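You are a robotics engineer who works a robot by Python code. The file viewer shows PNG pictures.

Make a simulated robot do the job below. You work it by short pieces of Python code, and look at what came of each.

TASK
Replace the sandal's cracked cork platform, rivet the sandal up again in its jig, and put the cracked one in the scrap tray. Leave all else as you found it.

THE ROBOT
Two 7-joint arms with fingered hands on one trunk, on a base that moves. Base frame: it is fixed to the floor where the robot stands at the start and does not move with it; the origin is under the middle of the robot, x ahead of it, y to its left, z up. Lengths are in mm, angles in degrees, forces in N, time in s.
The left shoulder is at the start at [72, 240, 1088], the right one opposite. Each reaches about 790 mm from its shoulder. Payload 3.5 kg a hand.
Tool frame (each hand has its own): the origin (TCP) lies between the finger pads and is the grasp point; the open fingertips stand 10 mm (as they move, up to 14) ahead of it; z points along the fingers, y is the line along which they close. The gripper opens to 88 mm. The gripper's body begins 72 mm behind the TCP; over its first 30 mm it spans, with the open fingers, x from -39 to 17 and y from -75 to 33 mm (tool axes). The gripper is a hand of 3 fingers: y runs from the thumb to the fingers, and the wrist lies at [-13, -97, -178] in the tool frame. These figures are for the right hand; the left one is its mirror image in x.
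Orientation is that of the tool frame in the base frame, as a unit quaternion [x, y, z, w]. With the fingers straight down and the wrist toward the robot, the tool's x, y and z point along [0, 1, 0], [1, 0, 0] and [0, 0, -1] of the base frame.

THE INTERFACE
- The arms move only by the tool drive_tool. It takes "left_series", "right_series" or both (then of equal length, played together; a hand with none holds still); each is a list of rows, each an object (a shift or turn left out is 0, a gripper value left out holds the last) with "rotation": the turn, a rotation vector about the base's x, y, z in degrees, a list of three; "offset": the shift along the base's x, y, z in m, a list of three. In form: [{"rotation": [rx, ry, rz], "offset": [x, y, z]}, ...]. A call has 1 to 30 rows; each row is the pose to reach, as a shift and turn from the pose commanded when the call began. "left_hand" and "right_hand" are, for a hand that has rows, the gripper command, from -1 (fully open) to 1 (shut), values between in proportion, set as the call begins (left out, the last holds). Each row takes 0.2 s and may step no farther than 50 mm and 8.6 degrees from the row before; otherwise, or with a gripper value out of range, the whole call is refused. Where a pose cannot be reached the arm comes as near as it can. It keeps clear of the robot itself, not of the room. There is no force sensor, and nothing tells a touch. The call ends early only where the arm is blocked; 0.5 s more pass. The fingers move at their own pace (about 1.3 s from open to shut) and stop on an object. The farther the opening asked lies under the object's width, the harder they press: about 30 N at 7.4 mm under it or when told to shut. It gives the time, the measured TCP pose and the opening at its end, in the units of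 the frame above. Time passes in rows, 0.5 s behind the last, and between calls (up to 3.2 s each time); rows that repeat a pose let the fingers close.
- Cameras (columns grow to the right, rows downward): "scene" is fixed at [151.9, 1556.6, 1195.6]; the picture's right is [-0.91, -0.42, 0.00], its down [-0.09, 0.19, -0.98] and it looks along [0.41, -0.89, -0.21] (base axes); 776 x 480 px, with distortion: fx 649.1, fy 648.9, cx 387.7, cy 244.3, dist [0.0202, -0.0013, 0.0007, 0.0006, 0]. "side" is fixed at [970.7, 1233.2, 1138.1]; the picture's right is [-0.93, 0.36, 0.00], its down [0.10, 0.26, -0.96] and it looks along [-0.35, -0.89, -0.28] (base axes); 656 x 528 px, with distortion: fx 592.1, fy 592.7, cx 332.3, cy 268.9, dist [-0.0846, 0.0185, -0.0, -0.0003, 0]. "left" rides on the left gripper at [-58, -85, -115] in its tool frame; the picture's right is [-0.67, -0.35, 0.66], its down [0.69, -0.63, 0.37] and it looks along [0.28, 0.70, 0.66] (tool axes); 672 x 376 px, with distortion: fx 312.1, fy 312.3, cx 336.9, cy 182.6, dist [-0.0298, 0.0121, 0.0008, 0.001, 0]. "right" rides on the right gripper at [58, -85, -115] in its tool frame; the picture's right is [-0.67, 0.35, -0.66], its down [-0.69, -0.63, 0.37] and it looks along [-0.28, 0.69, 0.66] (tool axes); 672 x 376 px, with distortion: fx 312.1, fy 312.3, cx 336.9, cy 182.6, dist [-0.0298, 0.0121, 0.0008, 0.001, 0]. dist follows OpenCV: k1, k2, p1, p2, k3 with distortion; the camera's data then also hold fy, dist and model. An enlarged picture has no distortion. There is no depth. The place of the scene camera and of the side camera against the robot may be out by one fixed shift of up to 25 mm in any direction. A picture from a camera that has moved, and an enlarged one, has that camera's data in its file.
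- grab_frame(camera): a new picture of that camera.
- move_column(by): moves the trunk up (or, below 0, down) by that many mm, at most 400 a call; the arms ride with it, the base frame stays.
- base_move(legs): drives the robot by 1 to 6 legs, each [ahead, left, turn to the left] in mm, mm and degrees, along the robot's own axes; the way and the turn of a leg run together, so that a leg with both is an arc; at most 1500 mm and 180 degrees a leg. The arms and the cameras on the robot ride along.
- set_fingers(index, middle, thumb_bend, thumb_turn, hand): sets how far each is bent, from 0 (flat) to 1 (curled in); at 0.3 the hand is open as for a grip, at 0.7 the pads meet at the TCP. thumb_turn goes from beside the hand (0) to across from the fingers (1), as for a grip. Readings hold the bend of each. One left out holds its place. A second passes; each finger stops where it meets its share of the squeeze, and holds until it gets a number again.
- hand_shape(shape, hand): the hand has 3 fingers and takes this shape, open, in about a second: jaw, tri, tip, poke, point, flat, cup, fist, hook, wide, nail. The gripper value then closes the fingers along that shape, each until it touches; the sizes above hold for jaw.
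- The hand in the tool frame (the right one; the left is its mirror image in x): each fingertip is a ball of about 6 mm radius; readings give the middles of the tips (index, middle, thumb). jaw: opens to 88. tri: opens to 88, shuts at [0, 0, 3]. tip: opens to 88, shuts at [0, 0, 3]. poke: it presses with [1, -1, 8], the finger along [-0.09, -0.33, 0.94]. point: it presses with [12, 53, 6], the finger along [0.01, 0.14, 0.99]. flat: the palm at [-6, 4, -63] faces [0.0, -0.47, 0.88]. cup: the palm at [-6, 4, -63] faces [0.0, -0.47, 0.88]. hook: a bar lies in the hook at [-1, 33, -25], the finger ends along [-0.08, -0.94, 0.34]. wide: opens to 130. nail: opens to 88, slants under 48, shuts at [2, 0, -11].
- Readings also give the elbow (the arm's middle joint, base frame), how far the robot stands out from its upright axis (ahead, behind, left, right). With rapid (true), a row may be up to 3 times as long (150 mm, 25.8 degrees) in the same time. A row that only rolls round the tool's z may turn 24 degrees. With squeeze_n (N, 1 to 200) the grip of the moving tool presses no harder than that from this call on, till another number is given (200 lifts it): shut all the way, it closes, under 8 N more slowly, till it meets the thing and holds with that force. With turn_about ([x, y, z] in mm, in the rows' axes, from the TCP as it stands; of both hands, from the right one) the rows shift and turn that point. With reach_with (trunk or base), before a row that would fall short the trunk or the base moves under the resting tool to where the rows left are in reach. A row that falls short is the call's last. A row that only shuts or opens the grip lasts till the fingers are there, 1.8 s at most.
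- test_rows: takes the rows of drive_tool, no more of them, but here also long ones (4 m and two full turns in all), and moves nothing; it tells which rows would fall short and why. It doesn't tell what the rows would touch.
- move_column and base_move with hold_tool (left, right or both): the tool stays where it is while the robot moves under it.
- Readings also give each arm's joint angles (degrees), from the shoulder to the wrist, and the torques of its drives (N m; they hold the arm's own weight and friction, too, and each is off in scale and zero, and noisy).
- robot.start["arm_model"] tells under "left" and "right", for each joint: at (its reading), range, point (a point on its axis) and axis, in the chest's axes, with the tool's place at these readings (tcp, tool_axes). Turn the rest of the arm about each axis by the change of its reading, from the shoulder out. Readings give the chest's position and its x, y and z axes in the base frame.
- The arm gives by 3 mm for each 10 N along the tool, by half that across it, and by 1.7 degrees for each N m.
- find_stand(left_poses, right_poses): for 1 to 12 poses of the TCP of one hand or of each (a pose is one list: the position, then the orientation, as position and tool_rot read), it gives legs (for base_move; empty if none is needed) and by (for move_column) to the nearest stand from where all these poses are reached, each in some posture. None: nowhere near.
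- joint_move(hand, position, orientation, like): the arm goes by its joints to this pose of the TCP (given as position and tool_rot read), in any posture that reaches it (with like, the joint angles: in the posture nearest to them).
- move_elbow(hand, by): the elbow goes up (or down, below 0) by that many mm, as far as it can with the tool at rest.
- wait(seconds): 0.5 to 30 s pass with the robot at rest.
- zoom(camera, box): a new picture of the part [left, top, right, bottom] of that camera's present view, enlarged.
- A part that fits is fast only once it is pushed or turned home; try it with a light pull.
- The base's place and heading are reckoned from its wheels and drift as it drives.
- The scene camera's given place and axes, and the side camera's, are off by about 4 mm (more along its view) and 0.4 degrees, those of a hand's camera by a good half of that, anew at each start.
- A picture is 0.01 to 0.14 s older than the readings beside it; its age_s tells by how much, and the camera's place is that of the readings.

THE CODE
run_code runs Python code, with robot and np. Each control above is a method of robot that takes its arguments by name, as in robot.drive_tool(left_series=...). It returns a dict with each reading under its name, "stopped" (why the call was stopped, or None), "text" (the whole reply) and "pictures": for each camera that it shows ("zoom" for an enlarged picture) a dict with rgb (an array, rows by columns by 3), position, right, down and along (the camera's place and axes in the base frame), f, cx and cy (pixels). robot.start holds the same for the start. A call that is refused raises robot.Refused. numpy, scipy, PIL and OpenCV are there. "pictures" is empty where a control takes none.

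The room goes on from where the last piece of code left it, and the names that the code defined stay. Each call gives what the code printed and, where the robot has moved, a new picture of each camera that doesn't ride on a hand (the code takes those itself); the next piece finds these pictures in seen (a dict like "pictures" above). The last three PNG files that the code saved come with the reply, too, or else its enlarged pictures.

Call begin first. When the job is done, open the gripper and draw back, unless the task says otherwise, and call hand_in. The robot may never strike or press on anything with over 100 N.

Request:
begin()

```text
The code runs in /workdir/runs/start0.
time: 0.0
left_position: [386.4, 393.7, 1154.9]
left_tool_rot: [0.707, 0.707, 0.0, 0.0]
left_gripper_width: 87.7
left_shape: jaw
left_bend: [0.3, 0.3, 0.3, 0.97]
left_fingertips: [[-5.8, 49.6, 1.9], [9.0, 50.7, 2.9], [0.0, -50.6, 1.1]]
left_joint angles: [3.1, 99.0, 55.3, 114.6, 138.6, -118.0, 72.3]
left_joint torques: [4.17, 10.2, 4.16, -1.65, -0.2, 0.0, 0.19]
left_elbow: [103.5, 535.8, 1154.4]
right_position: [501.9, -37.6, 1074.7]
right_tool_rot: [0.707, 0.707, -0.001, 0.0]
right_gripper_width: 87.5
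right_shape: jaw
right_bend: [0.3, 0.3, 0.3, 0.97]
right_fingertips: [[6.1, 48.6, 1.6], [-9.0, 49.7, 3.4], [0.5, -50.3, 0.8]]
right_joint angles: [133.0, 53.3, -91.8, 110.1, -121.0, 90.0, -119.7]
right_joint torques: [10.56, 4.16, 3.16, -3.39, -0.51, -0.16, 0.07]
right_elbow: [324.2, -327.6, 1286.0]
trunk travel left (down, up): [-175.0, 280.0]
robot x, y, heading: [2.1, -1.2, 0.3]
stands out: [566.0, 230.0, 602.0, 387.0]
chest position: [34.8, 0.9, 1094.5]
chest axes: [[0.9782, -0.0003, -0.2078], [0.0, 1.0, -0.0013], [0.2078, 0.0013, 0.9782]]
at 0 s; pictures: scene, side
```

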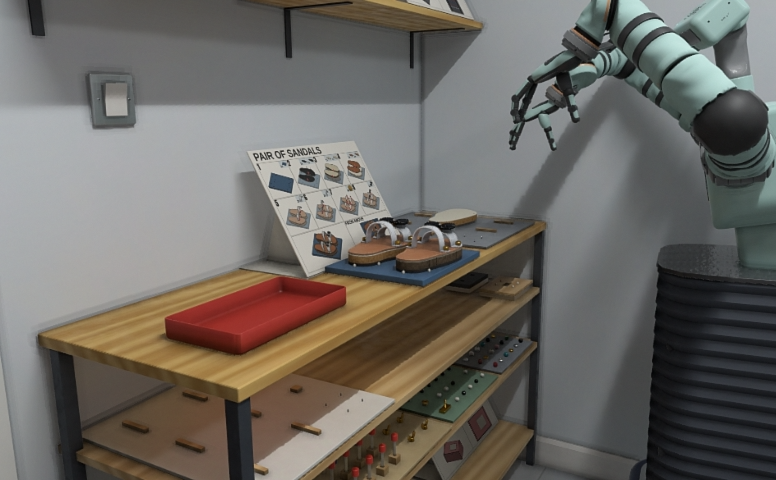

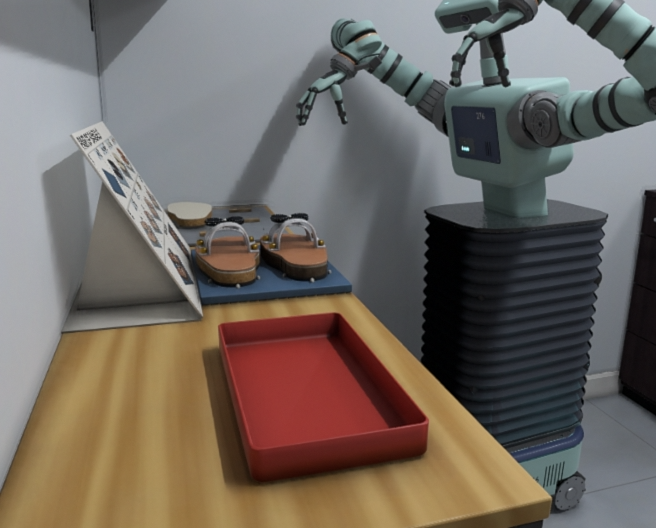

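```python
from PIL import Image
import cv2, json
def save(p,name):
    Image.fromarray(p['rgb'] if isinstance(p,dict) else p).save(name)
print(robot.start.keys())
print(robot.start['arm_model'])
r=robot.zoom(camera='scene',box=[240,130,400,280]); save(r['pictures']['zoom'],'a.png'); print(r['text'])
r=robot.zoom(camera='scene',box=[320,190,520,300]); save(r['pictures']['zoom'],'b.png')
r=robot.zoom(camera='side',box=[160,180,360,320]); save(r['pictures']['zoom'],'c.png')
```

```text
dict_keys(['stopped', 'text', 'time', 'left_position', 'left_tool_rot', 'left_gripper_width', 'left_shape', 'left_bend', 'left_fingertips', 'left_joint angles', 'left_joint torques', 'left_elbow', 'right_position', 'right_tool_rot', 'right_gripper_width', 'right_shape', 'right_bend', 'right_fingertips', 'right_joint angles', 'right_joint torques', 'right_elbow', 'trunk travel left (down, up)', 'robot x, y, heading', 'stands out', 'chest position', 'chest axes', 'pictures', 'arm_model'])
{'left': {'at': [3.14, 98.98, 55.34, 114.62, 138.61, -118.03, 72.33], 'range': [[-66.0, 170.0], [-23.0, 147.0], [-147.0, 147.0], [2.0, 144.0], [-164.0, 164.0], [-164.0, 164.0], [-172.0, 172.0]], 'point': [[36.5, 171.6, 0.9], [37.6, 239.0, 1.0], [38.2, 328.2, 15.3], [54.7, 532.4, 72.8], [104.2, 507.5, 151.2], [195.7, 403.1, 287.3], [237.3, 403.2, 251.3]], 'axis': [[0.0011, -0.955, -0.2967], [0.9983, -0.016, 0.0554], [-0.0071, -0.9875, -0.1576], [0.8537, 0.0761, -0.5152], [-0.4704, 0.537, -0.7002], [-0.9178, -0.2619, -0.2985], [-0.757, -0.0016, 0.6534]], 'slides': [False, False, False, False, False, False, False], 'tcp': [328.0, 390.8, 133.9], 'tool_axes': [[0.0002, 1.0, 0.0027], [0.9774, -0.0008, 0.2114], [0.2114, 0.0026, -0.9774]]}, 'right': {'at': [133.01, 53.3, -91.84, 110.07, -120.99, 89.98, -119.67], 'range':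 [[-66.0, 170.0], [-23.0, 147.0], [-147.0, 147.0], [2.0, 144.0], [-164.0, 164.0], [-164.0, 164.0], [-172.0, 172.0]], 'point': [[36.6, -174.4, 0.5], [51.1, -231.9, 32.5], [104.3, -268.2, 95.9], [241.4, -327.2, 247.4], [282.2, -240.8, 256.4], [325.5, -52.8, 232.5], [367.0, -52.7, 196.4]], 'axis': [[-0.0006, -0.9557, 0.2943], [0.6842, -0.215, -0.6968], [0.5888, -0.4009, 0.7019], [-0.6701, 0.2435, 0.7012], [0.2225, 0.9671, -0.1232], [-0.1155, 0.4297, -0.8956], [0.7555, 0.0016, -0.6552]], 'slides': [False, False, False, False, False, False, False], 'tcp': [457.4, -39.8, 78.8], 'tool_axes': [[-0.0009, 1.0, 0.0013], [0.9779, 0.0006, 0.209], [0.209, 0.0015, -0.9779]]}}
3.21 times; it has an f, cx and cy of its own
at 0 s; pictures: a.png, b.png, c.png
```

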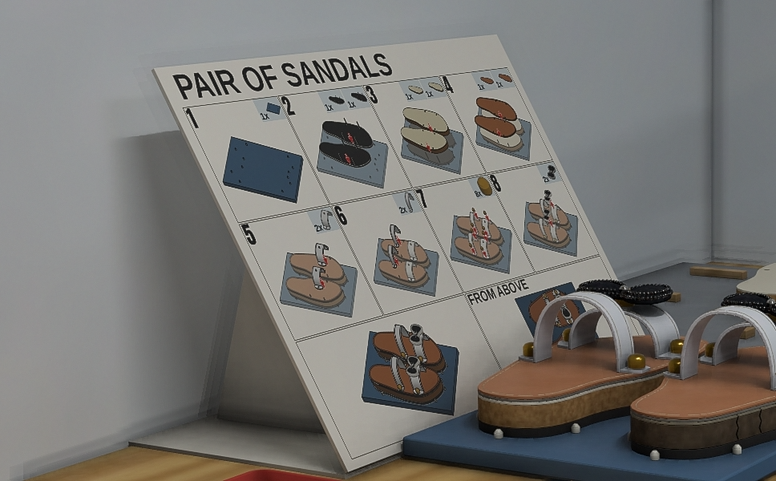

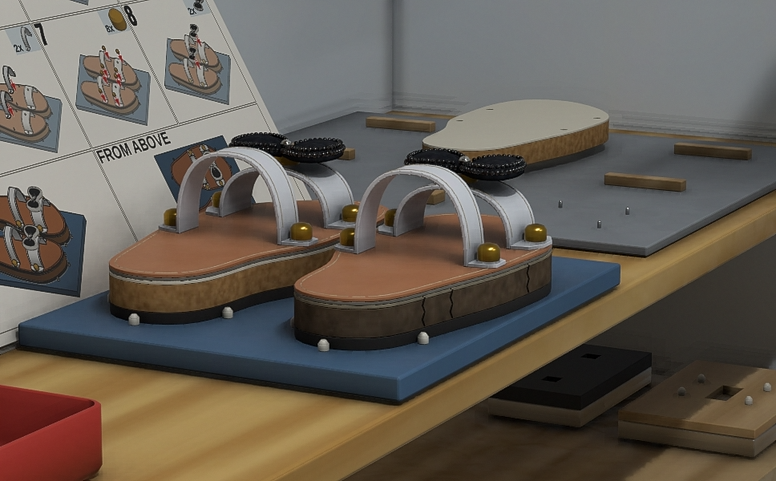

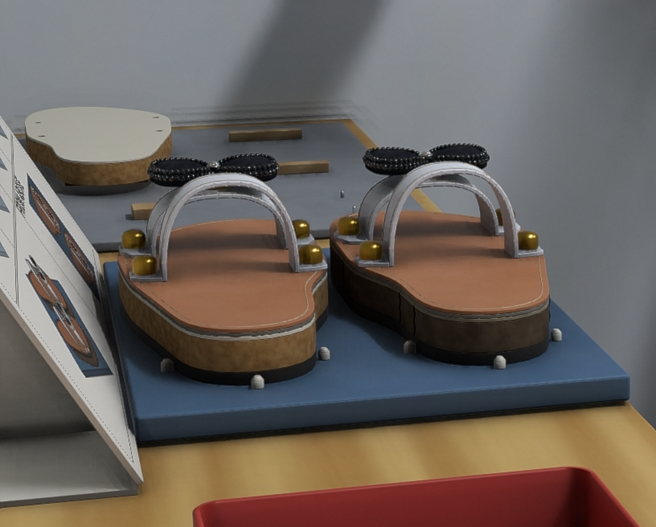

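```python
r=robot.grab_frame(camera='left'); pl=r['pictures']['left']; save(pl,'a.png'); print(r['text'])
r=robot.grab_frame(camera='right'); pr=r['pictures']['right']; save(pr,'b.png')
print({k:v for k,v in pl.items() if k!='rgb'})
print({k:v for k,v in pr.items() if k!='rgb'})
r=robot.zoom(camera='scene',box=[255,140,385,220]); save(r['pictures']['zoom'],'c.png')
print({k:v for k,v in r['pictures']['zoom'].items() if k!='rgb'})
print({k:v for k,v in robot.start['pictures']['scene'].items() if k!='rgb'})
```

```text
taken
{'position': array([ 300.8,  335. , 1267.6]), 'right': array([-0.3499, -0.6688, -0.656 ]), 'down': array([-0.6277,  0.6871, -0.3657]), 'along': array([ 0.6953,  0.2838, -0.6603]), 'f': 312.1, 'cx': 336.9, 'cy': 182.6, 'fy': 312.3, 'dist': array([-0.0298,  0.0121,  0.0008,  0.001 ,  0.    ]), 'model': 'radial', 'age_s': 0.016}
{'position': array([ 416.5,   19.7, 1189. ]), 'right': array([ 0.3513, -0.6679,  0.6562]), 'down': array([-0.6293, -0.6874, -0.3626]), 'along': array([ 0.6932, -0.2855, -0.6617]), 'f': 312.1, 'cx': 336.9, 'cy': 182.6, 'fy': 312.3, 'dist': array([-0.0298,  0.0121,  0.0008,  0.001 ,  0.    ]), 'model': 'radial', 'age_s': 0.045}
{'position': array([ 151.9, 1556.6, 1195.6]), 'right': array([-0.9081, -0.4187,  0.    ]), 'down': array([-0.0867,  0.1881, -0.9783]), 'along': array([ 0.4096, -0.8884, -0.2071]), 'f': 3877.8, 'cx': 792.0, 'cy': 624.7, 'age_s': 0.03}
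{'position': array([ 151.9, 1556.6, 1195.6]), 'right': array([-0.9081, -0.4187,  0.    ]), 'down': array([-0.0867,  0.1881, -0.9783]), 'along': array([ 0.4096, -0.8884, -0.2071]), 'f': 649.1, 'cx': 387.7, 'cy': 244.3, 'fy': 648.9, 'dist': array([ 0.0202, -0.0013,  0.0007,  0.0006,  0.    ]), 'model': 'radial', 'age_s': 0.03}
at 0 s; pictures: a.png, b.png, c.png
```

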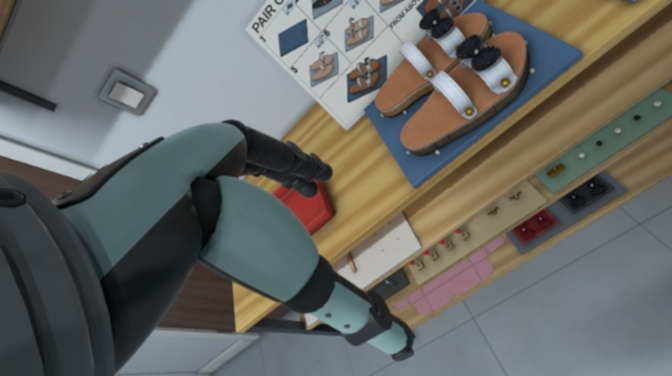

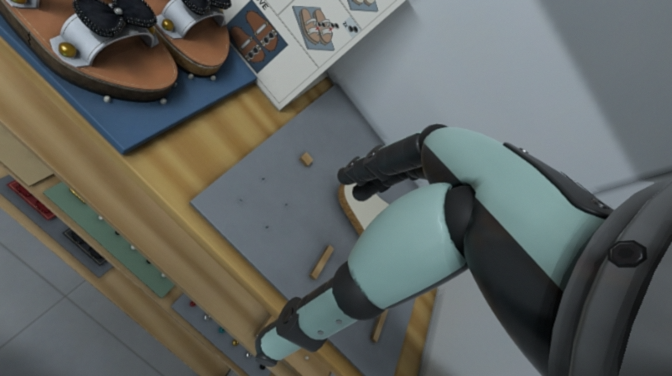

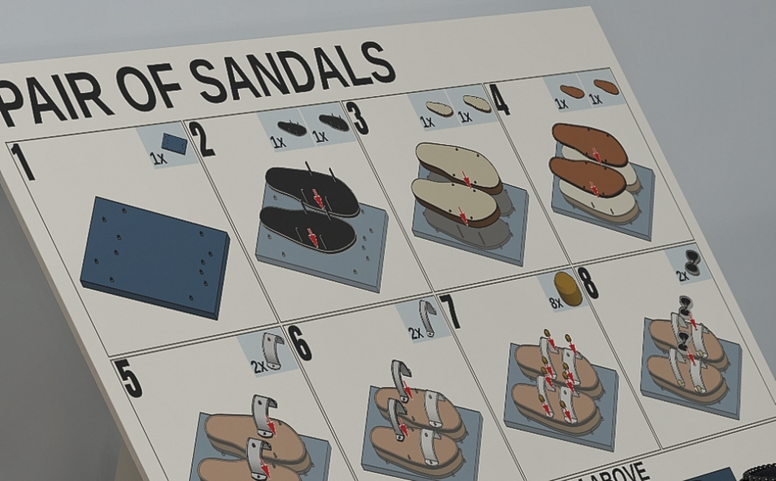

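```python
r=robot.zoom(camera='left',box=[360,0,580,190]); zl=r['pictures']['zoom']; save(zl,'a.png')
r=robot.zoom(camera='right',box=[0,0,260,160]); zr=r['pictures']['zoom']; save(zr,'b.png')
r=robot.zoom(camera='scene',box=[275,175,395,265]); save(r['pictures']['zoom'],'c.png')
```

```text
at 0 s; pictures: a.png, b.png, c.png
```

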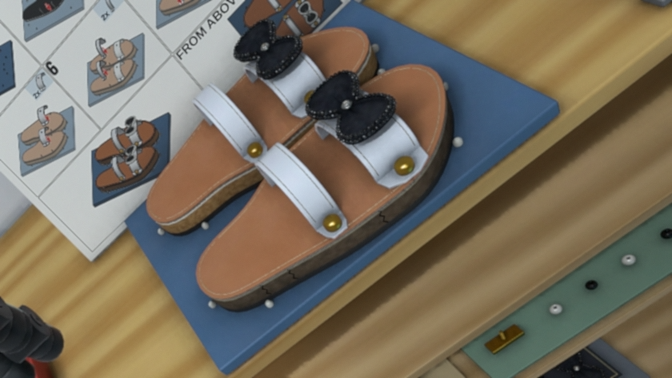

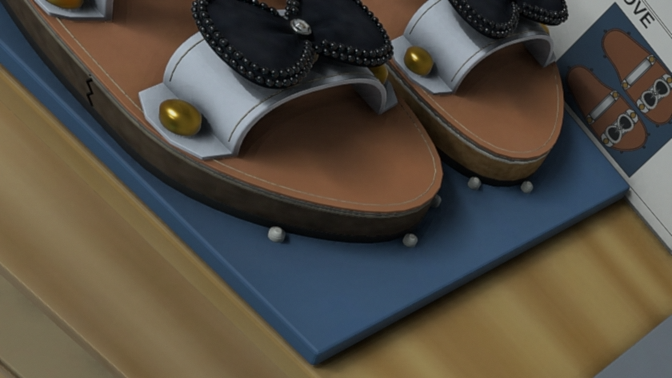

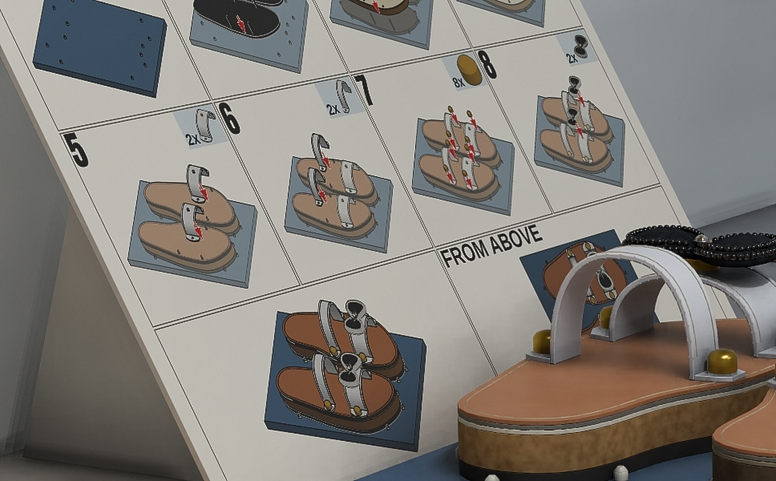

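```python
r=robot.zoom(camera='scene',box=[385,210,475,280]); zs=r['pictures']['zoom']; save(zs,'a.png')
r=robot.zoom(camera='side',box=[245,200,345,290]); zd=r['pictures']['zoom']; save(zd,'b.png')
r=robot.zoom(camera='scene',box=[405,195,545,260]); zs2=r['pictures']['zoom'];save(zs2,'c.png')
```

```text
at 0 s; pictures: a.png, b.png, c.png
```

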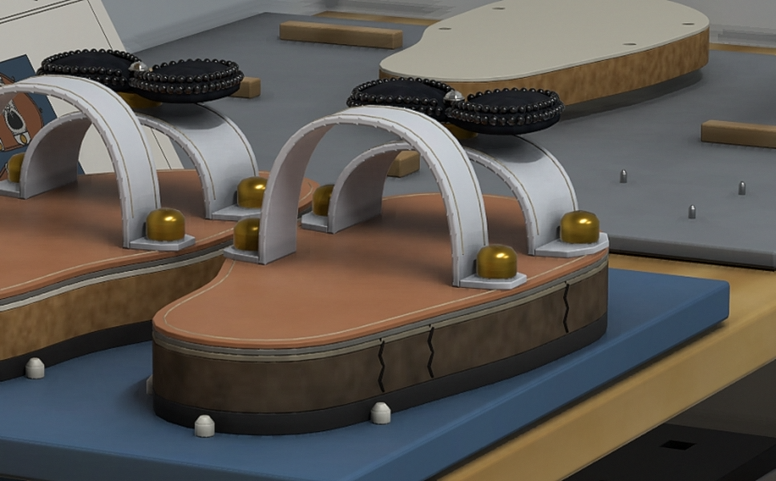

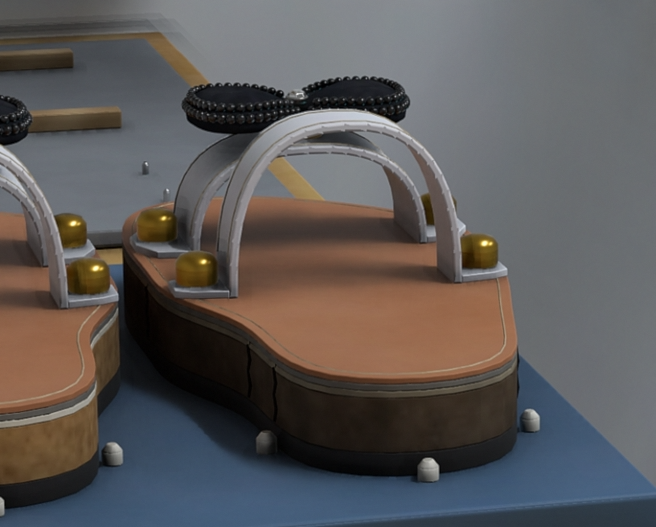

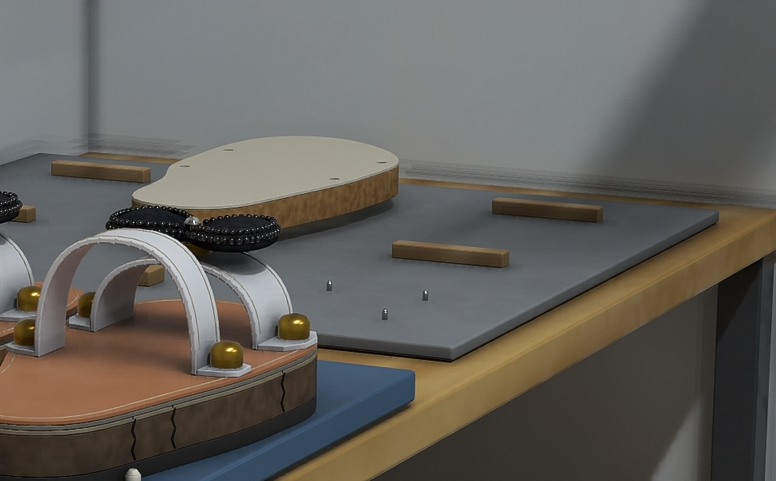

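```python
from scipy.spatial.transform import Rotation as Rot
from scipy.optimize import least_squares
np.set_printoptions(precision=2,suppress=True,linewidth=160)
def camR(p):
    M=np.array([p['right'],p['down'],p['along']],float)
    U,S,Vt=np.linalg.svd(M); return U@Vt
def Kd(p):
    K=np.array([[p['f'],0,p['cx']],[0,p.get('fy',p['f']),p['cy']],[0,0,1.]])
    d=np.array(p.get('dist',np.zeros(5)),float); return K,d
def ray(p,uv):
    K,d=Kd(p)
    x=cv2.undistortPoints(np.array([[uv]],float),K,d)[0,0]
    v=camR(p).T@np.array([x[0],x[1],1.]); return np.array(p['position'],float),v/np.linalg.norm(v)
def proj(p,X):
    K,d=Kd(p); X=np.atleast_2d(np.array(X,float))
    Xc=(X-np.array(p['position']))@camR(p).T
    uv,_=cv2.projectPoints(Xc,np.zeros(3),np.zeros(3),K,d); return uv[:,0,:]
def onz(p,uv,z):
    o,v=ray(p,uv); return o+v*(z-o[2])/v[2]
def tri(obs):
    A=np.zeros((3,3));b=np.zeros(3);rs=[ray(p,uv) for p,uv in obs]
    for o,v in rs:
        M=np.eye(3)-np.outer(v,v);A+=M;b+=M@o
    X=np.linalg.solve(A,b)
    return X,np.array([np.linalg.norm(np.cross(X-o,v)) for o,v in rs])
print('rear near cap',tri([(zl,(332,223)),(zs,(496,262)),(zd,(479,250))]))
print('front near cap',tri([(zl,(404,165)),(zr,(180,118))]),tri([(zs,(579,227)),(zd,(438,208))]))
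print('rear near cap',tri([(zs,(496,262)),(zd,(479,250))]))
print('rear far cap',tri([(zs,(249,234)),(zd,(196,269))]))
print('front far cap',tri([(zs,(327,199)),(zd,(156,225))]))
print('bow',tri([(zl,(346,104)),(zr,(301,27))]),tri([(zs,(454,96)),(zd,(295,95))]))
print('jig corner',tri([(zl,(558,103)),(zr,(315,360))]))
print('peg',tri([(zl,(458,142)),(zr,(277,234))]))
S0=robot.start['pictures']['scene'];D0=robot.start['pictures']['side']
print('tray corner',tri([(S0,(240,335)),(D0,(427,419))]),tri([(S0,(346,287)),(D0,(337,313))]),tri([(S0,(165,318)),(D0,(250,449))]),tri([(S0,(279,277)),(D0,(219,324))]))
print('table corner',tri([(S0,(238,390)),(D0,(551,497))]))
```

```text
rear near cap (array([612.33, 261.93, 888.45]), array([4.93, 8.85, 6.71]))
front near cap (array([614.08, 199.79, 866.83]), array([2.24, 2.24])) (array([606.68, 196.71, 888.95]), array([7.66, 7.66]))
rear near cap (array([614.16, 255.82, 888.73]), array([7.2, 7.2]))
rear far cap (array([702.16, 247.76, 888.63]), array([7.01, 7.01]))
front far cap (array([698.66, 188.41, 889.17]), array([7.44, 7.44]))
bow (array([660.91, 196.2 , 906.95]), array([2.05, 2.05])) (array([652.62, 191.22, 928.3 ]), array([7.45, 7.45]))
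jig corner (array([590.35, 102.68, 827.33]), array([3.21, 3.21]))
peg (array([621.98, 155.96, 832.85]), array([1.83, 1.83]))
tray corner (array([724.92, 831.29, 866.76]), array([3.62, 3.62])) (array([700.19, 552.43, 868.24]), array([6.05, 6.05])) (array([881.4 , 816.86, 865.77]), array([4.64, 4.64])) (array([853.67, 540.23, 868.6 ]), array([4.66, 4.66]))
table corner (array([660.29, 923.92, 831.26]), array([4.22, 4.22]))
at 0 s; pictures: none, as the robot has not moved
```

```python
r=robot.zoom(camera='side',box=[400,300,656,528]); za=r['pictures']['zoom']; save(za,'a.png')
r=robot.zoom(camera='scene',box=[476,220,776,480]); zb=r['pictures']['zoom']; save(zb,'b.png')
print('table far corner',tri([(S0,(546,222)),(D0,(271,204))]))
print('robot top front corner L',tri([(S0,(657,262)),(D0,(487,228))]))
print('robot top front corner R',tri([(S0,(663,247)),(D0,(426,210))]))
print(onz(D0,(566,511),20),onz(D0,(530,470),220))
r=robot.zoom(camera='scene',box=[300,250,560,480]); save(r['pictures']['zoom'],'c.png')
```

```text
table far corner (array([ 527.45, -395.8 ,  846.65]), array([8.99, 8.99]))
robot top front corner L (array([194.89, 172.73, 873.88]), array([15.36, 15.36]))
robot top front corner R (array([192.26, -97.99, 858.72]), array([8.67, 8.67]))
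[-142.81  193.79   20.  ] [ 30.54 216.92 220.  ]
at 0 s; pictures: a.png, b.png, c.png
```

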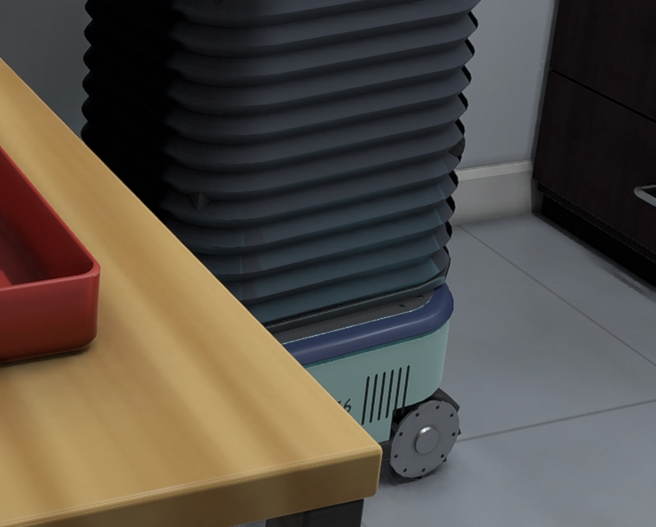

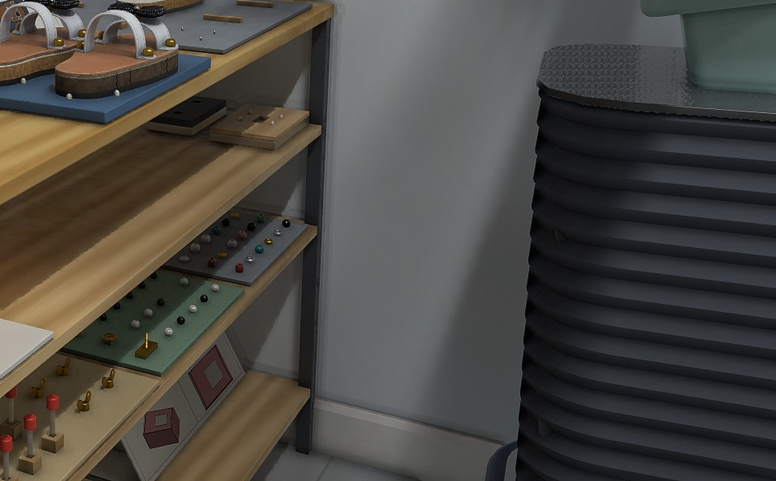

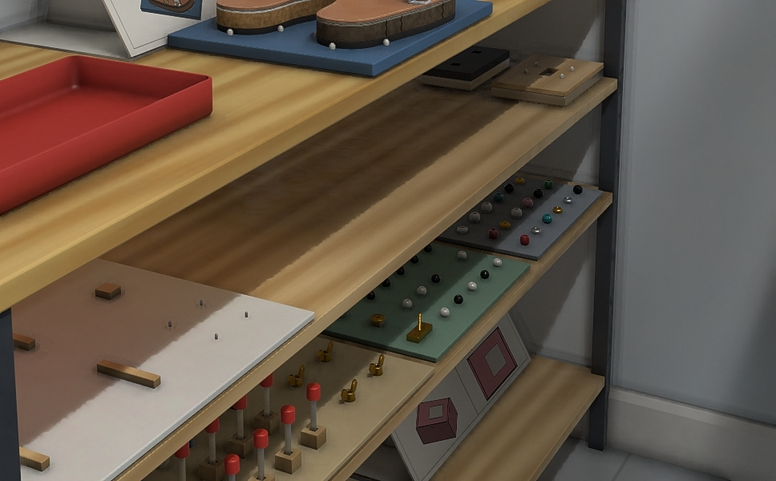

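```python
for uv in [(322,453),(400,467),(480,480)]: print('floor/wall',onz(zb,uv,15))
for uv in [(470,222),(530,213)]: print('floor/wall side',onz(za,uv,15))
print('leg foot',onz(zb,(303,452),15))
print('room corner',tri([(S0,(421,150)),(D0,(101,120))]))
print('mat corners',onz(zs2,(452,347),838),onz(zs2,(718,210),838),onz(zs2,(40,153),838))
```

```text
floor/wall [ 519.78 -466.62   15.  ]
floor/wall [ 383.76 -478.3    15.  ]
floor/wall [ 250.38 -494.26   15.  ]
floor/wall side [-708.25 -294.14   15.  ]
floor/wall side [-830.62 -280.82   15.  ]
leg foot [ 551.95 -455.52   15.  ]
room corner (array([ 965.76, -471.47, 1067.9 ]), array([12.93, 12.93]))
mat corners [612.12 -57.69 838.  ] [ 579.43 -481.83  838.  ] [1010.66 -509.91  838.  ]
at 0 s; pictures: none, as the robot has not moved
```

```python
r=robot.base_move(legs=[[170,130,0]]); print(r['text'])
pl=robot.grab_frame(camera='left')['pictures']['left']; save(pl,'a.png')
pr=robot.grab_frame(camera='right')['pictures']['right']; save(pr,'b.png')
```

```text
time: 2.3
left_position: [558.4, 526.8, 1155.3]
left_tool_rot: [0.707, 0.707, 0.0, 0.001]
left_gripper_width: 87.7
left_shape: jaw
left_bend: [0.3, 0.3, 0.3, 0.97]
left_fingertips: [[-5.8, 49.6, 1.9], [9.0, 50.7, 2.9], [0.0, -50.6, 1.1]]
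left_joint angles: [3.1, 99.0, 55.5, 114.6, 138.8, -118.3, 72.5]
left_joint torques: [4.42, 10.53, 3.75, -1.78, -0.14, 0.0, 0.21]
left_elbow: [276.8, 669.8, 1153.4]
right_position: [674.9, 97.5, 1074.2]
right_tool_rot: [0.706, 0.708, -0.001, 0.0]
right_gripper_width: 87.6
right_shape: jaw
right_bend: [0.3, 0.3, 0.3, 0.97]
right_fingertips: [[6.1, 48.6, 1.6], [-9.0, 49.7, 3.4], [0.5, -50.3, 0.8]]
right_joint angles: [133.0, 53.4, -91.9, 110.1, -120.9, 90.0, -119.8]
right_joint torques: [10.67, 4.52, 3.24, -3.25, -0.52, -0.21, 0.08]
right_elbow: [491.3, -190.3, 1289.4]
trunk travel left (down, up): [-175.0, 280.0]
robot x, y, heading: [174.7, 134.8, 0.0]
stands out: [566.0, 247.0, 602.0, 387.0]
chest position: [207.2, 134.9, 1095.1]
chest axes: [[0.9782, 0.0006, -0.2079], [-0.0009, 1.0, -0.0014], [0.2079, 0.0016, 0.9782]]
at 2 s; pictures: scene, side, a.png, b.png
```

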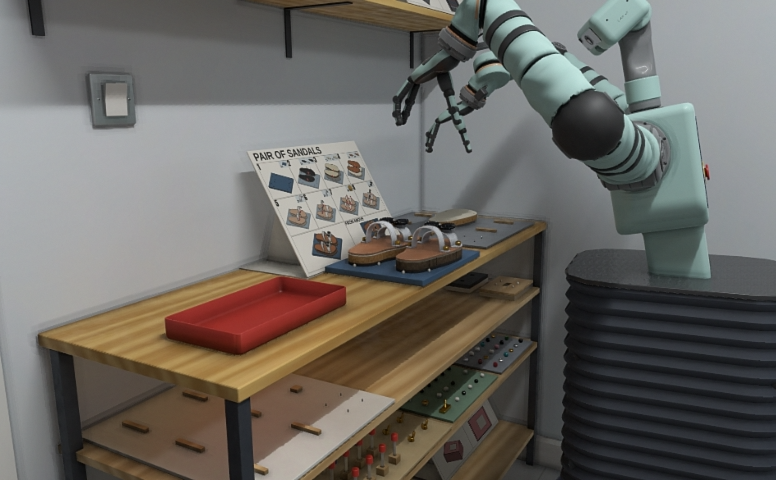

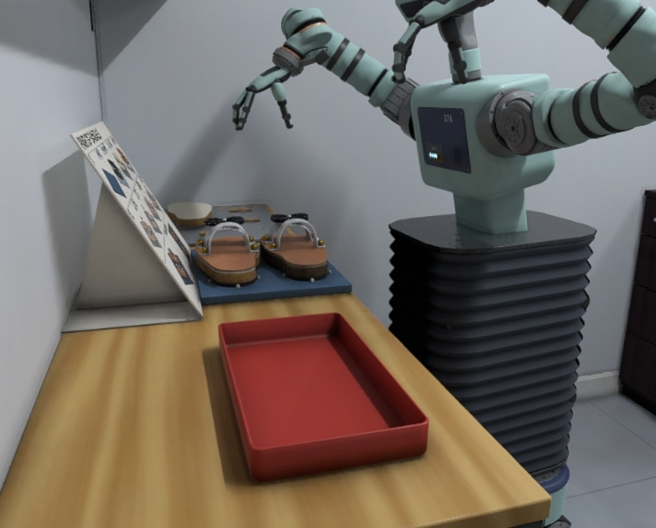

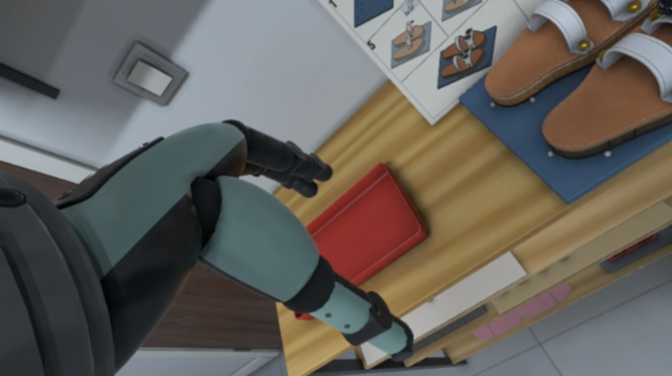

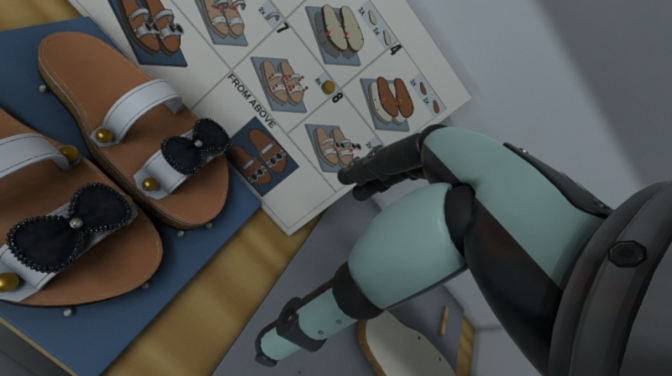

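```python
st={}
def upd(r):
    for k,v in r.items():
        if k not in('pictures','text'): st[k]=v
    return r
upd(r)
def meas(h): return np.array(st[h+'_position'],float),Rot.from_quat(st[h+'_tool_rot']).as_matrix()
cmd={h:meas(h) for h in('left','right')}
def Rd(yaw,pitch=0,roll=0):
    # fingers down, tool y at heading yaw; pitch about tool x, roll about tool y
    a=np.radians(yaw)
    M=np.array([[-np.sin(a),np.cos(a),0],[np.cos(a),np.sin(a),0],[0,0,-1.]]).T
    return M@Rot.from_euler('x',pitch,degrees=True).as_matrix()@Rot.from_euler('y',roll,degrees=True).as_matrix()
def mkrows(h,wps,step=30,astep=7):
    p0,R0=cmd[h]; rows=[];poses=[]; pp,Rp=p0,R0
    for p,R in wps:
        p=np.array(p,float); R=Rp if R is None else R
        rv=Rot.from_matrix(R@Rp.T).as_rotvec()
        n=max(1,int(np.ceil(max(np.linalg.norm(p-pp)/step,np.degrees(np.linalg.norm(rv))/astep)-1e-9)))
        for i in range(1,n+1):
            q=pp+(p-pp)*i/n; Q=Rot.from_rotvec(rv*i/n).as_matrix()@Rp
            poses.append((q,Q))
        pp,Rp=p,R
    return poses
def torows(base,poses):
    p0,R0=base
    return [{'offset':[float(x) for x in (q-p0)/1000],'rotation':[float(x) for x in np.degrees(Rot.from_matrix(Q@R0.T).as_rotvec())]} for q,Q in poses]
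def test(h,wps):
    poses=[(np.array(p,float),R) for p,R in wps]
    r=robot.test_rows(**{h+'_series':torows(cmd[h],poses)}); return r['text']
def err(h):
    p,R=meas(h); return p-cmd[h][0],np.degrees(Rot.from_matrix(R@cmd[h][1].T).as_rotvec())
last=None
def path(h,wps,step=30,astep=7,grip=None,hold=0,quiet=False,**kw):
    global last
    poses=mkrows(h,wps,step,astep); poses+= [poses[-1]]*hold
    while poses:
        ch,poses=poses[:30],poses[30:]
        a={h+'_series':torows(cmd[h],ch)}
        if grip is not None: a[h+'_hand']=float(grip)
        r=upd(robot.drive_tool(**a,**kw)); last=r
        cmd[h]=ch[-1]
        if r['stopped'] or np.linalg.norm(err(h)[0])>25:
            print('STOPPED',r['stopped'],r['text']); cmd[h]=meas(h); raise RuntimeError('stopped')
    if not quiet:
        e=err(h); print(h,'at',meas(h)[0],'err',e[0],e[1],'w',st[h+'_gripper_width'])
    return r
def go(h,p,R=None,**kw): return path(h,[(p,R)],**kw)
def rel(h,d,**kw): return go(h,cmd[h][0]+np.array(d,float),None,**kw)
def cam(c,name=None):
    r=robot.grab_frame(camera=c); p=r['pictures'][c]
    if c in('left','right'): p['tool']=meas(c); p['hand']=c
    if name: save(p,name)
    return p
def zoom(c,box,name=None):
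    r=robot.zoom(camera=c,box=[int(round(b)) for b in box]); p=r['pictures']['zoom']
    if c in('left','right'): p['tool']=meas(c); p['hand']=c
    if name: save(p,name)
    return p
for yaw in (0,45,85,130):
    print('R',yaw,test('right',[((650,230,1000),Rd(yaw)),((650,230,870),Rd(yaw))]))
for yaw in (0,-45,-95,-130):
    print('L',yaw,test('left',[((650,230,1000),Rd(yaw)),((650,230,870),Rd(yaw))]))
```

```text
R 0 every row is in reach
right fingertips at the last pose, as now bent (base frame): [[698.0, 233.0, 870.0], [699.0, 219.0, 869.0], [599.0, 228.0, 871.0]]
R 45 every row is in reach
right fingertips at the last pose, as now bent (base frame): [[680.0, 266.0, 870.0], [690.0, 257.0, 869.0], [613.0, 193.0, 871.0]]
R 85 right hand would fall short: row 1, 2 (row 1: joint 7 at its end (1 is at the shoulder); short by 41.0 mm and 23.0 degrees; another posture of the arm reaches the last pose; with reach_with the robot looks for a place from which the rows are in reach)
right fingertips at the last pose, as now bent (base frame): [[648.0, 277.0, 870.0], [662.0, 277.0, 869.0], [644.0, 178.0, 871.0]]
R 130 right hand would fall short: row 1, 2 (row 1: joint 7 at its end (1 is at the shoulder); short by 85.0 mm and 72.0 degrees; another posture of the arm reaches the last pose; with reach_with the robot looks for a place from which the rows are in reach)
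right fingertips at the last pose, as now bent (base frame): [[613.0, 263.0, 870.0], [623.0, 272.0, 869.0], [681.0, 190.0, 871.0]]
L 0 every row is in reach
left fingertips at the last pose, as now bent (base frame): [[698.0, 225.0, 869.0], [699.0, 239.0, 868.0], [599.0, 230.0, 870.0]]
L -45 every row is in reach
left fingertips at the last pose, as now bent (base frame): [[680.0, 192.0, 869.0], [691.0, 201.0, 868.0], [614.0, 266.0, 870.0]]
L -95 every row is in reach
left fingertips at the last pose, as now bent (base frame): [[640.0, 182.0, 869.0], [654.0, 180.0, 868.0], [653.0, 280.0, 870.0]]
L -130 every row is in reach
left fingertips at the last pose, as now bent (base frame): [[614.0, 196.0, 869.0], [624.0, 186.0, 868.0], [681.0, 269.0, 870.0]]
at 2 s; pictures: scene, side
```

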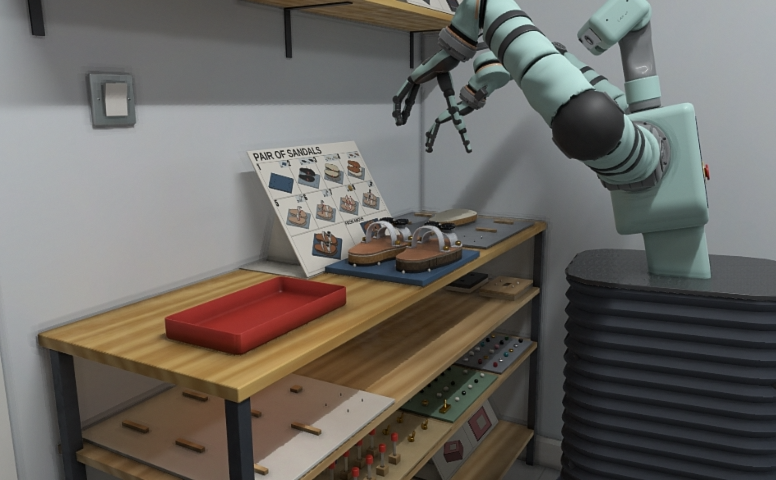

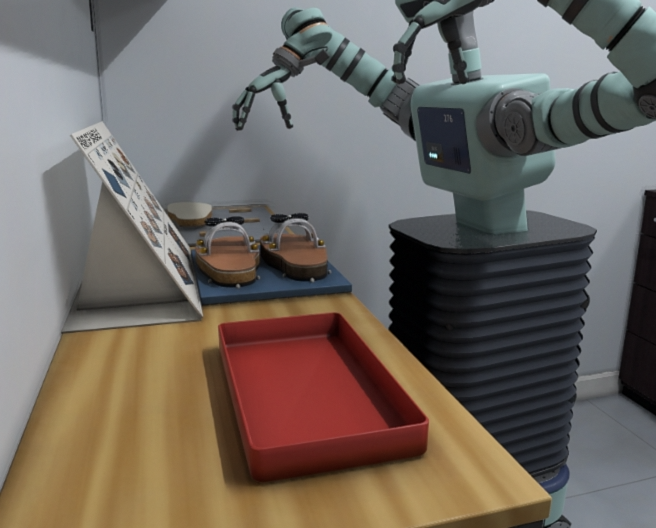

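```python
r=upd(robot.base_move(legs=[[0,65,0]]))
cmd={h:meas(h) for h in('left','right')}
print(st['robot x, y, heading'],cmd['right'][0],cmd['left'][0])
print(test('right',[((640,-100,1050),Rd(0,20))]))
print(Rd(0,20))
```

```text
[170.8, 198.5, 0.1] [ 673.8  162.9 1074.7] [ 559.8  596.1 1154.4]
every row is in reach
right fingertips at the last pose, as now bent (base frame): [[685.0, -96.0, 1032.0], [686.0, -110.0, 1031.0], [592.0, -101.0, 1067.0]]
[[ 0.    0.94 -0.34]
 [ 1.    0.    0.  ]
 [ 0.   -0.34 -0.94]]
at 4 s; pictures: scene, side
```

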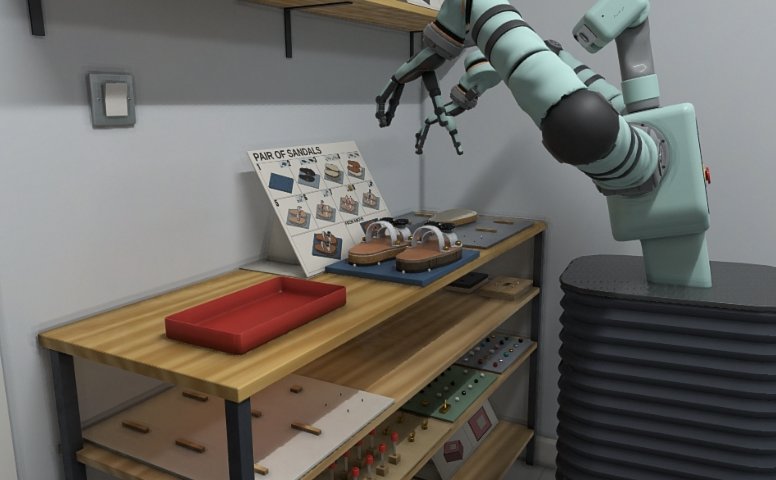

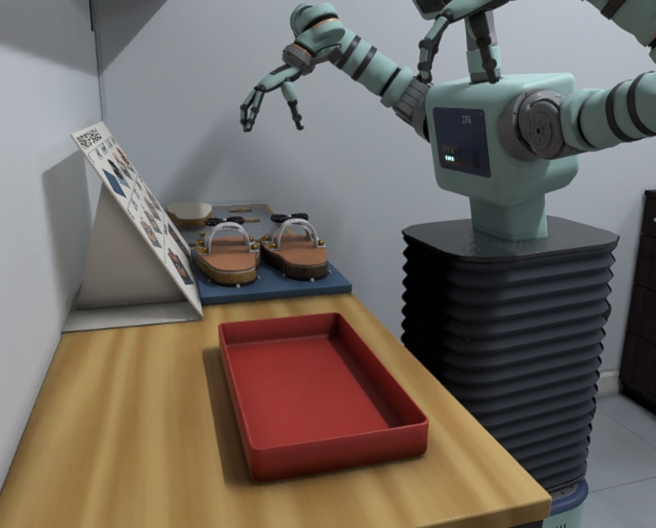

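```python
V=[]
go('right',(600,130,1030),Rd(0,20)); V.append(cam('right','a.png')); print(st['right_elbow'],st['right_joint angles'])
go('right',(620,-50,1030),Rd(0,20)); V.append(cam('right','b.png')); print(st['right_elbow'],st['right_joint angles'])
go('right',(660,-230,1040),Rd(0,20,-10)); V.append(cam('right','c.png')); print(st['right_elbow'],st['right_joint angles'],st['stands out'])
```

```text
right at [ 598.7  129.2 1030. ] err [-1.3 -0.8  0. ] [ 0.01 -0.13  0.08] w 87.6
[490.0, -160.5, 1266.9] [127.8, 59.5, -89.4, 117.6, -106.4, 93.1, -124.1]
right at [ 619.6  -52.1 1029.6] err [-0.4 -2.1 -0.4] [ 0.    0.04 -0.  ] w 87.6
[393.2, -278.9, 1231.5] [123.4, 89.5, -94.3, 120.2, -107.0, 92.5, -152.5]
STOPPED None time: 9.7
left_position: [557.9, 592.7, 1155.8]
left_tool_rot: [0.707, 0.707, 0.0, 0.0]
left_gripper_width: 87.7
left_shape: jaw
left_bend: [0.3, 0.3, 0.3, 0.97]
left_fingertips: [[-5.8, 49.6, 1.9], [9.0, 50.7, 2.9], [0.0, -50.6, 1.1]]
left_joint angles: [3.1, 98.9, 55.3, 114.5, 138.6, -118.1, 72.2]
left_joint torques: [4.33, 10.02, 4.34, -1.58, -0.13, -0.05, 0.22]
left_elbow: [275.5, 733.6, 1155.3]
right_position: [644.7, -163.3, 1037.9]
right_tool_rot: [0.689, 0.701, -0.162, -0.084]
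right_gripper_width: 87.6
right_shape: jaw
right_bend: [0.3, 0.3, 0.3, 0.97]
right_fingertips: [[6.1, 48.6, 1.6], [-9.0, 49.7, 3.4], [0.5, -50.3, 0.8]]
right_joint angles: [160.4, 89.2, -145.8, 107.5, -96.1, 78.8, -172.5]
right_joint torques: [7.36, -4.14, 3.43, -3.03, -0.33, -0.09, 0.09]
right_elbow: [351.5, -269.2, 1280.3]
right hand out of reach, approached as far as the arm can: row 5 (row 5: joint 3, 7 at its end (1 is at the shoulder); short by 17.0 mm and 1.0 degrees)
right joints allow a turn about the tool's z of: [140.0, 0.0]
trunk travel left (down, up): [-175.0, 280.0]
robot x, y, heading: [170.8, 198.2, 0.0]
stands out: [544.0, 247.0, 601.0, 547.0]
chest position: [207.4, 199.0, 1095.3]
chest axes: [[0.9783, 0.0006, -0.2073], [-0.0007, 1.0, -0.0004], [0.2073, 0.0005, 0.9783]]
Traceback (most recent call last):
  File "code11", line 5, in <module>
    go('right',(660,-230,1040),Rd(0,20,-10)); V.append(cam('right','c.png')); print(st['right_elbow'],st['right_joint angles'],st['stands out'])
    ~~^^^^^^^^^^^^^^^^^^^^^^^^^^^^^^^^^^^^^^
  File "code9", line 49, in go
    def go(h,p,R=None,**kw): return path(h,[(p,R)],**kw)
                                    ~~~~^^^^^^^^^^^^^^^^
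  File "code9", line 45, in path
    print('STOPPED',r['stopped'],r['text']); cmd[h]=meas(h); raise RuntimeError('stopped')
                                                             ^^^^^^^^^^^^^^^^^^^^^^^^^^^^^
RuntimeError: stopped
at 10 s; pictures: scene, side, a.png, b.png
```

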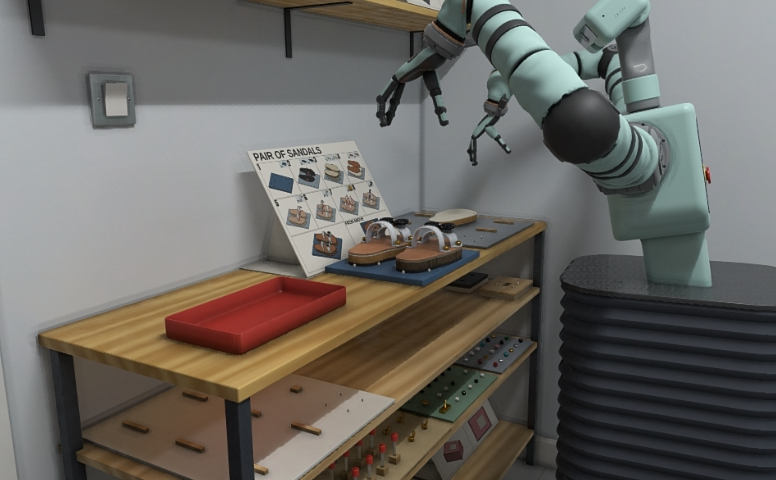

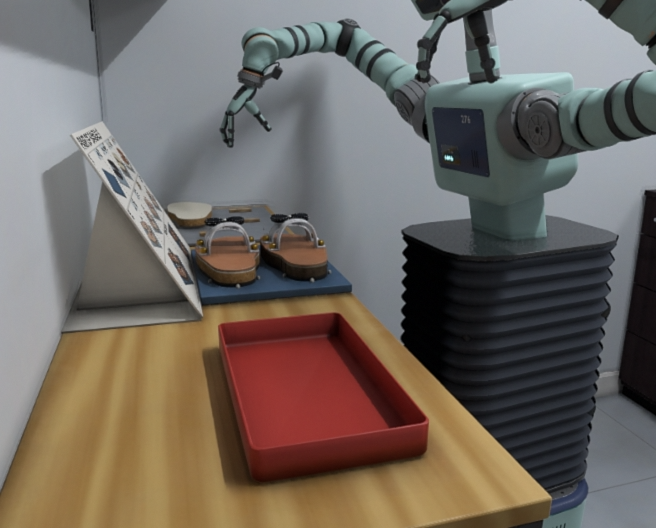

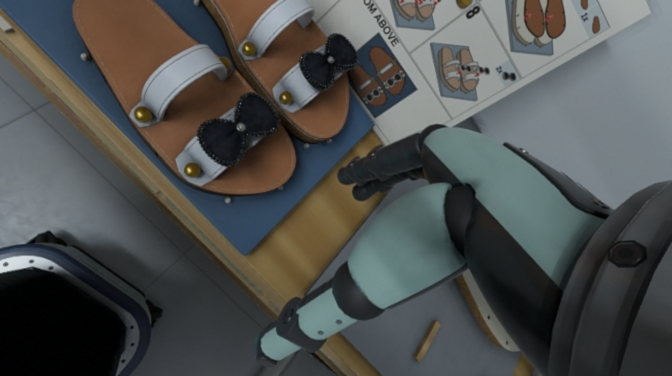

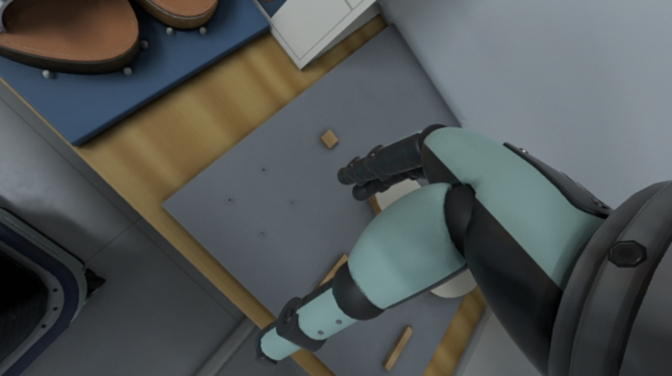

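```python
V.append(cam('right','a.png'))
AM=robot.start['arm_model']
def chest(): return np.array(st['chest position'],float),np.array(st['chest axes'],float).T
def _rot(a,t):
    K=np.array([[0,-a[2],a[1]],[a[2],0,-a[0]],[-a[1],a[0],0]]); return np.eye(3)+np.sin(t)*K+(1-np.cos(t))*K@K
for h in AM:
    m=AM[h]; m['_ax']=[np.array(a)/np.linalg.norm(a) for a in m['axis']]; m['_pt']=np.array(m['point'],float); m['_rg']=np.array(m['range'],float)
def fk(h,q,ch=None):
    m=AM[h]; cp,cR=ch or chest(); R=cR.copy(); t=cp.copy(); pts=[];axs=[]
    for i in range(7):
        pts.append(R@m['_pt'][i]+t); axs.append(R@m['_ax'][i])
        Ri=_rot(m['_ax'][i],np.radians(q[i]-m['at'][i])); ti=m['_pt'][i]-Ri@m['_pt'][i]
        t=R@ti+t; R=R@Ri
    return R@np.array(m['tcp'])+t,R@np.array(m['tool_axes']).T,np.array(pts),np.array(axs)
def jac(h,q,ch=None):
    p,R,pts,axs=fk(h,q,ch); return p,R,np.vstack([np.cross(axs,p-pts).T,axs.T*200])*np.pi/180,pts
def ik(h,p,R,q0,ch=None,it=80,center=0.0):
    m=AM[h]; lo,hi=m['_rg'].T; q=np.array(q0,float); mid=(lo+hi)/2;half=(hi-lo)/2
    for k in range(it):
        pp,RR,J,pts=jac(h,q,ch)
        e=np.r_[p-pp,200*Rot.from_matrix(R@RR.T).as_rotvec()]
        Ji=J.T@np.linalg.inv(J@J.T+0.05*np.eye(6))
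        dq=Ji@e
        if center and k<it-8:
            u=(q-mid)/half; dq+=(np.eye(7)-Ji@J)@(-center*u**5*30)
        n=np.abs(dq).max()
        if n>15: dq*=15/n
        q=np.clip(q+dq,lo,hi)
        if not center and np.linalg.norm(e)<0.2: break
    pp,RR,J,pts=jac(h,q,ch)
    e=np.r_[p-pp,200*Rot.from_matrix(R@RR.T).as_rotvec()]
    return q,np.linalg.norm(e),np.minimum(q-lo,hi-q).min(),pts[3]
def postures(h,p,R,n=30,ch=None):
    lo,hi=AM[h]['_rg'].T; out=[]; rng=np.random.default_rng(0)
    for i in range(n):
        q,e,mg,el=ik(h,np.array(p,float),R,rng.uniform(lo,hi),ch,it=100,center=1)
        if e<1 and not any(np.abs(q-o[0]).max()<20 for o in out): out.append((q,mg,el))
    out.sort(key=lambda o:-o[1]); return out
for h in('left','right'):
    p,R,_,_=fk(h,st[h+'_joint angles']); print(p-meas(h)[0],np.degrees(Rot.from_matrix(R@meas(h)[1].T).as_rotvec()))
for p,y in [((650,230,870),85),((650,230,870),0),((650,-100,830),85),((800,-260,840),0)]:
    print(p,y)
    for q,mg,el in postures('right',p,Rd(y)): print('  ',q.round(),round(mg),el.round())
```

```text
[-1.99 -1.66  1.92] [ 0.12 -0.16  0.02]
[-2.57 -2.1   1.37] [ 0.21 -0.21 -0.06]
(650, 230, 870) 85
   [ 76.  36. -57.  98. 103. -75.   7.] 46 [ 540. -128. 1008.]
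   [  76.   37.  -57.   98. -119.   75.  145.] 27 [ 540. -128. 1009.]
   [ 125.   37. -123.   98.  -26.   19.  121.] 24 [ 544.  -62. 1229.]
   [ 51. -14.  -1.  97. 146. 149.  71.] 9 [438.  65. 871.]
   [ 136.   26. -140.   98. -132.  -23. -102.] 7 [ 525.   -1. 1267.]
(650, 230, 870) 0
   [  98.   31.  -84.  109.   83. -105.  137.] 35 [ 568.  -65. 1102.]
   [ 126.   27. -113.  109. -136.   72.  -79.] 28 [ 544.   -6. 1229.]
   [  46.  -11.  -28.  107.   39. -143.   90.] 12 [417.  56. 852.]
   [  72.   21.  -56.  109.  156.  136. -152.] 8 [534. -56. 961.]
   [ 42. -17. -24. 107. 103. 138. 154.] 6 [395.  81. 850.]
(650, -100, 830) 85
   [ 59.  82. -59.  97. -76.  68.  91.] 47 [ 400. -309. 1081.]
   [ 36.  63. -18.  96. 129. -97. -32.] 35 [ 384. -290.  974.]
   [ 109.   -0.  128.   97.  -27. -133. -111.] 19 [ 556.   54. 1105.]
   [111.   1. 130.  97.  55. 129. -27.] 17 [ 557.   51. 1115.]
   [-61. 147.  35.  88. -12.  52.  56.] 0 [ 443. -228. 1201.]
(800, -260, 840) 0
   [ 43.  48.   3.  73.  70. -87.  23.] 71 [ 429. -239.  939.]
   [ 52.  71. -37.  73.  87. -61.  29.] 71 [ 417. -292. 1032.]
   [  72.    9.   74.   74.   12. -102.  -22.] 32 [532. -51. 955.]
   [ 86.   8.  96.  74. 116.  93.  85.] 31 [ 556.  -26. 1013.]
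   [  45.   59.  -13.   73. -144.   76.  164.] 8 [ 419. -271.  978.]
at 10 s; pictures: a.png
```

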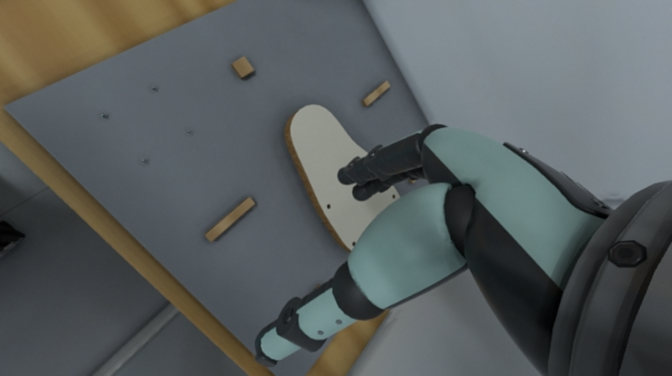

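```python
go('right',(600,-20,1080),Rd(0,10))
go('right',(560,50,1120),Rd(10,0))
P=postures('right',(560,50,1100),Rd(50))
for q,mg,el in P: print('  ',q.round(),round(mg),el.round())
print(st['right_joint angles'])
```

```text
right at [ 600.1  -20.5 1079.8] err [ 0.1 -0.5 -0.2] [-0.17 -0.26 -0.07] w 87.6
right at [ 559.7   51.6 1120. ] err [-0.3  1.6  0. ] [-0.16 -0.01 -0.18] w 87.6
   [-26. 128.  68. 123. 139. -61.  28.] 19 [ 341. -266. 1265.]
   [ 96.  87. -44. 131. 132. -84.  49.] 13 [ 409. -288. 1191.]
   [  75.   62.  -11.  130. -127.  123.  168.] 4 [ 485. -244. 1085.]
   [ 12. 145.  22. 125. -36.  42. 154.] 2 [ 285. -203. 1341.]
[154.7, 84.8, -102.4, 135.6, -103.8, 84.0, -132.6]
at 12 s; pictures: scene, side
```

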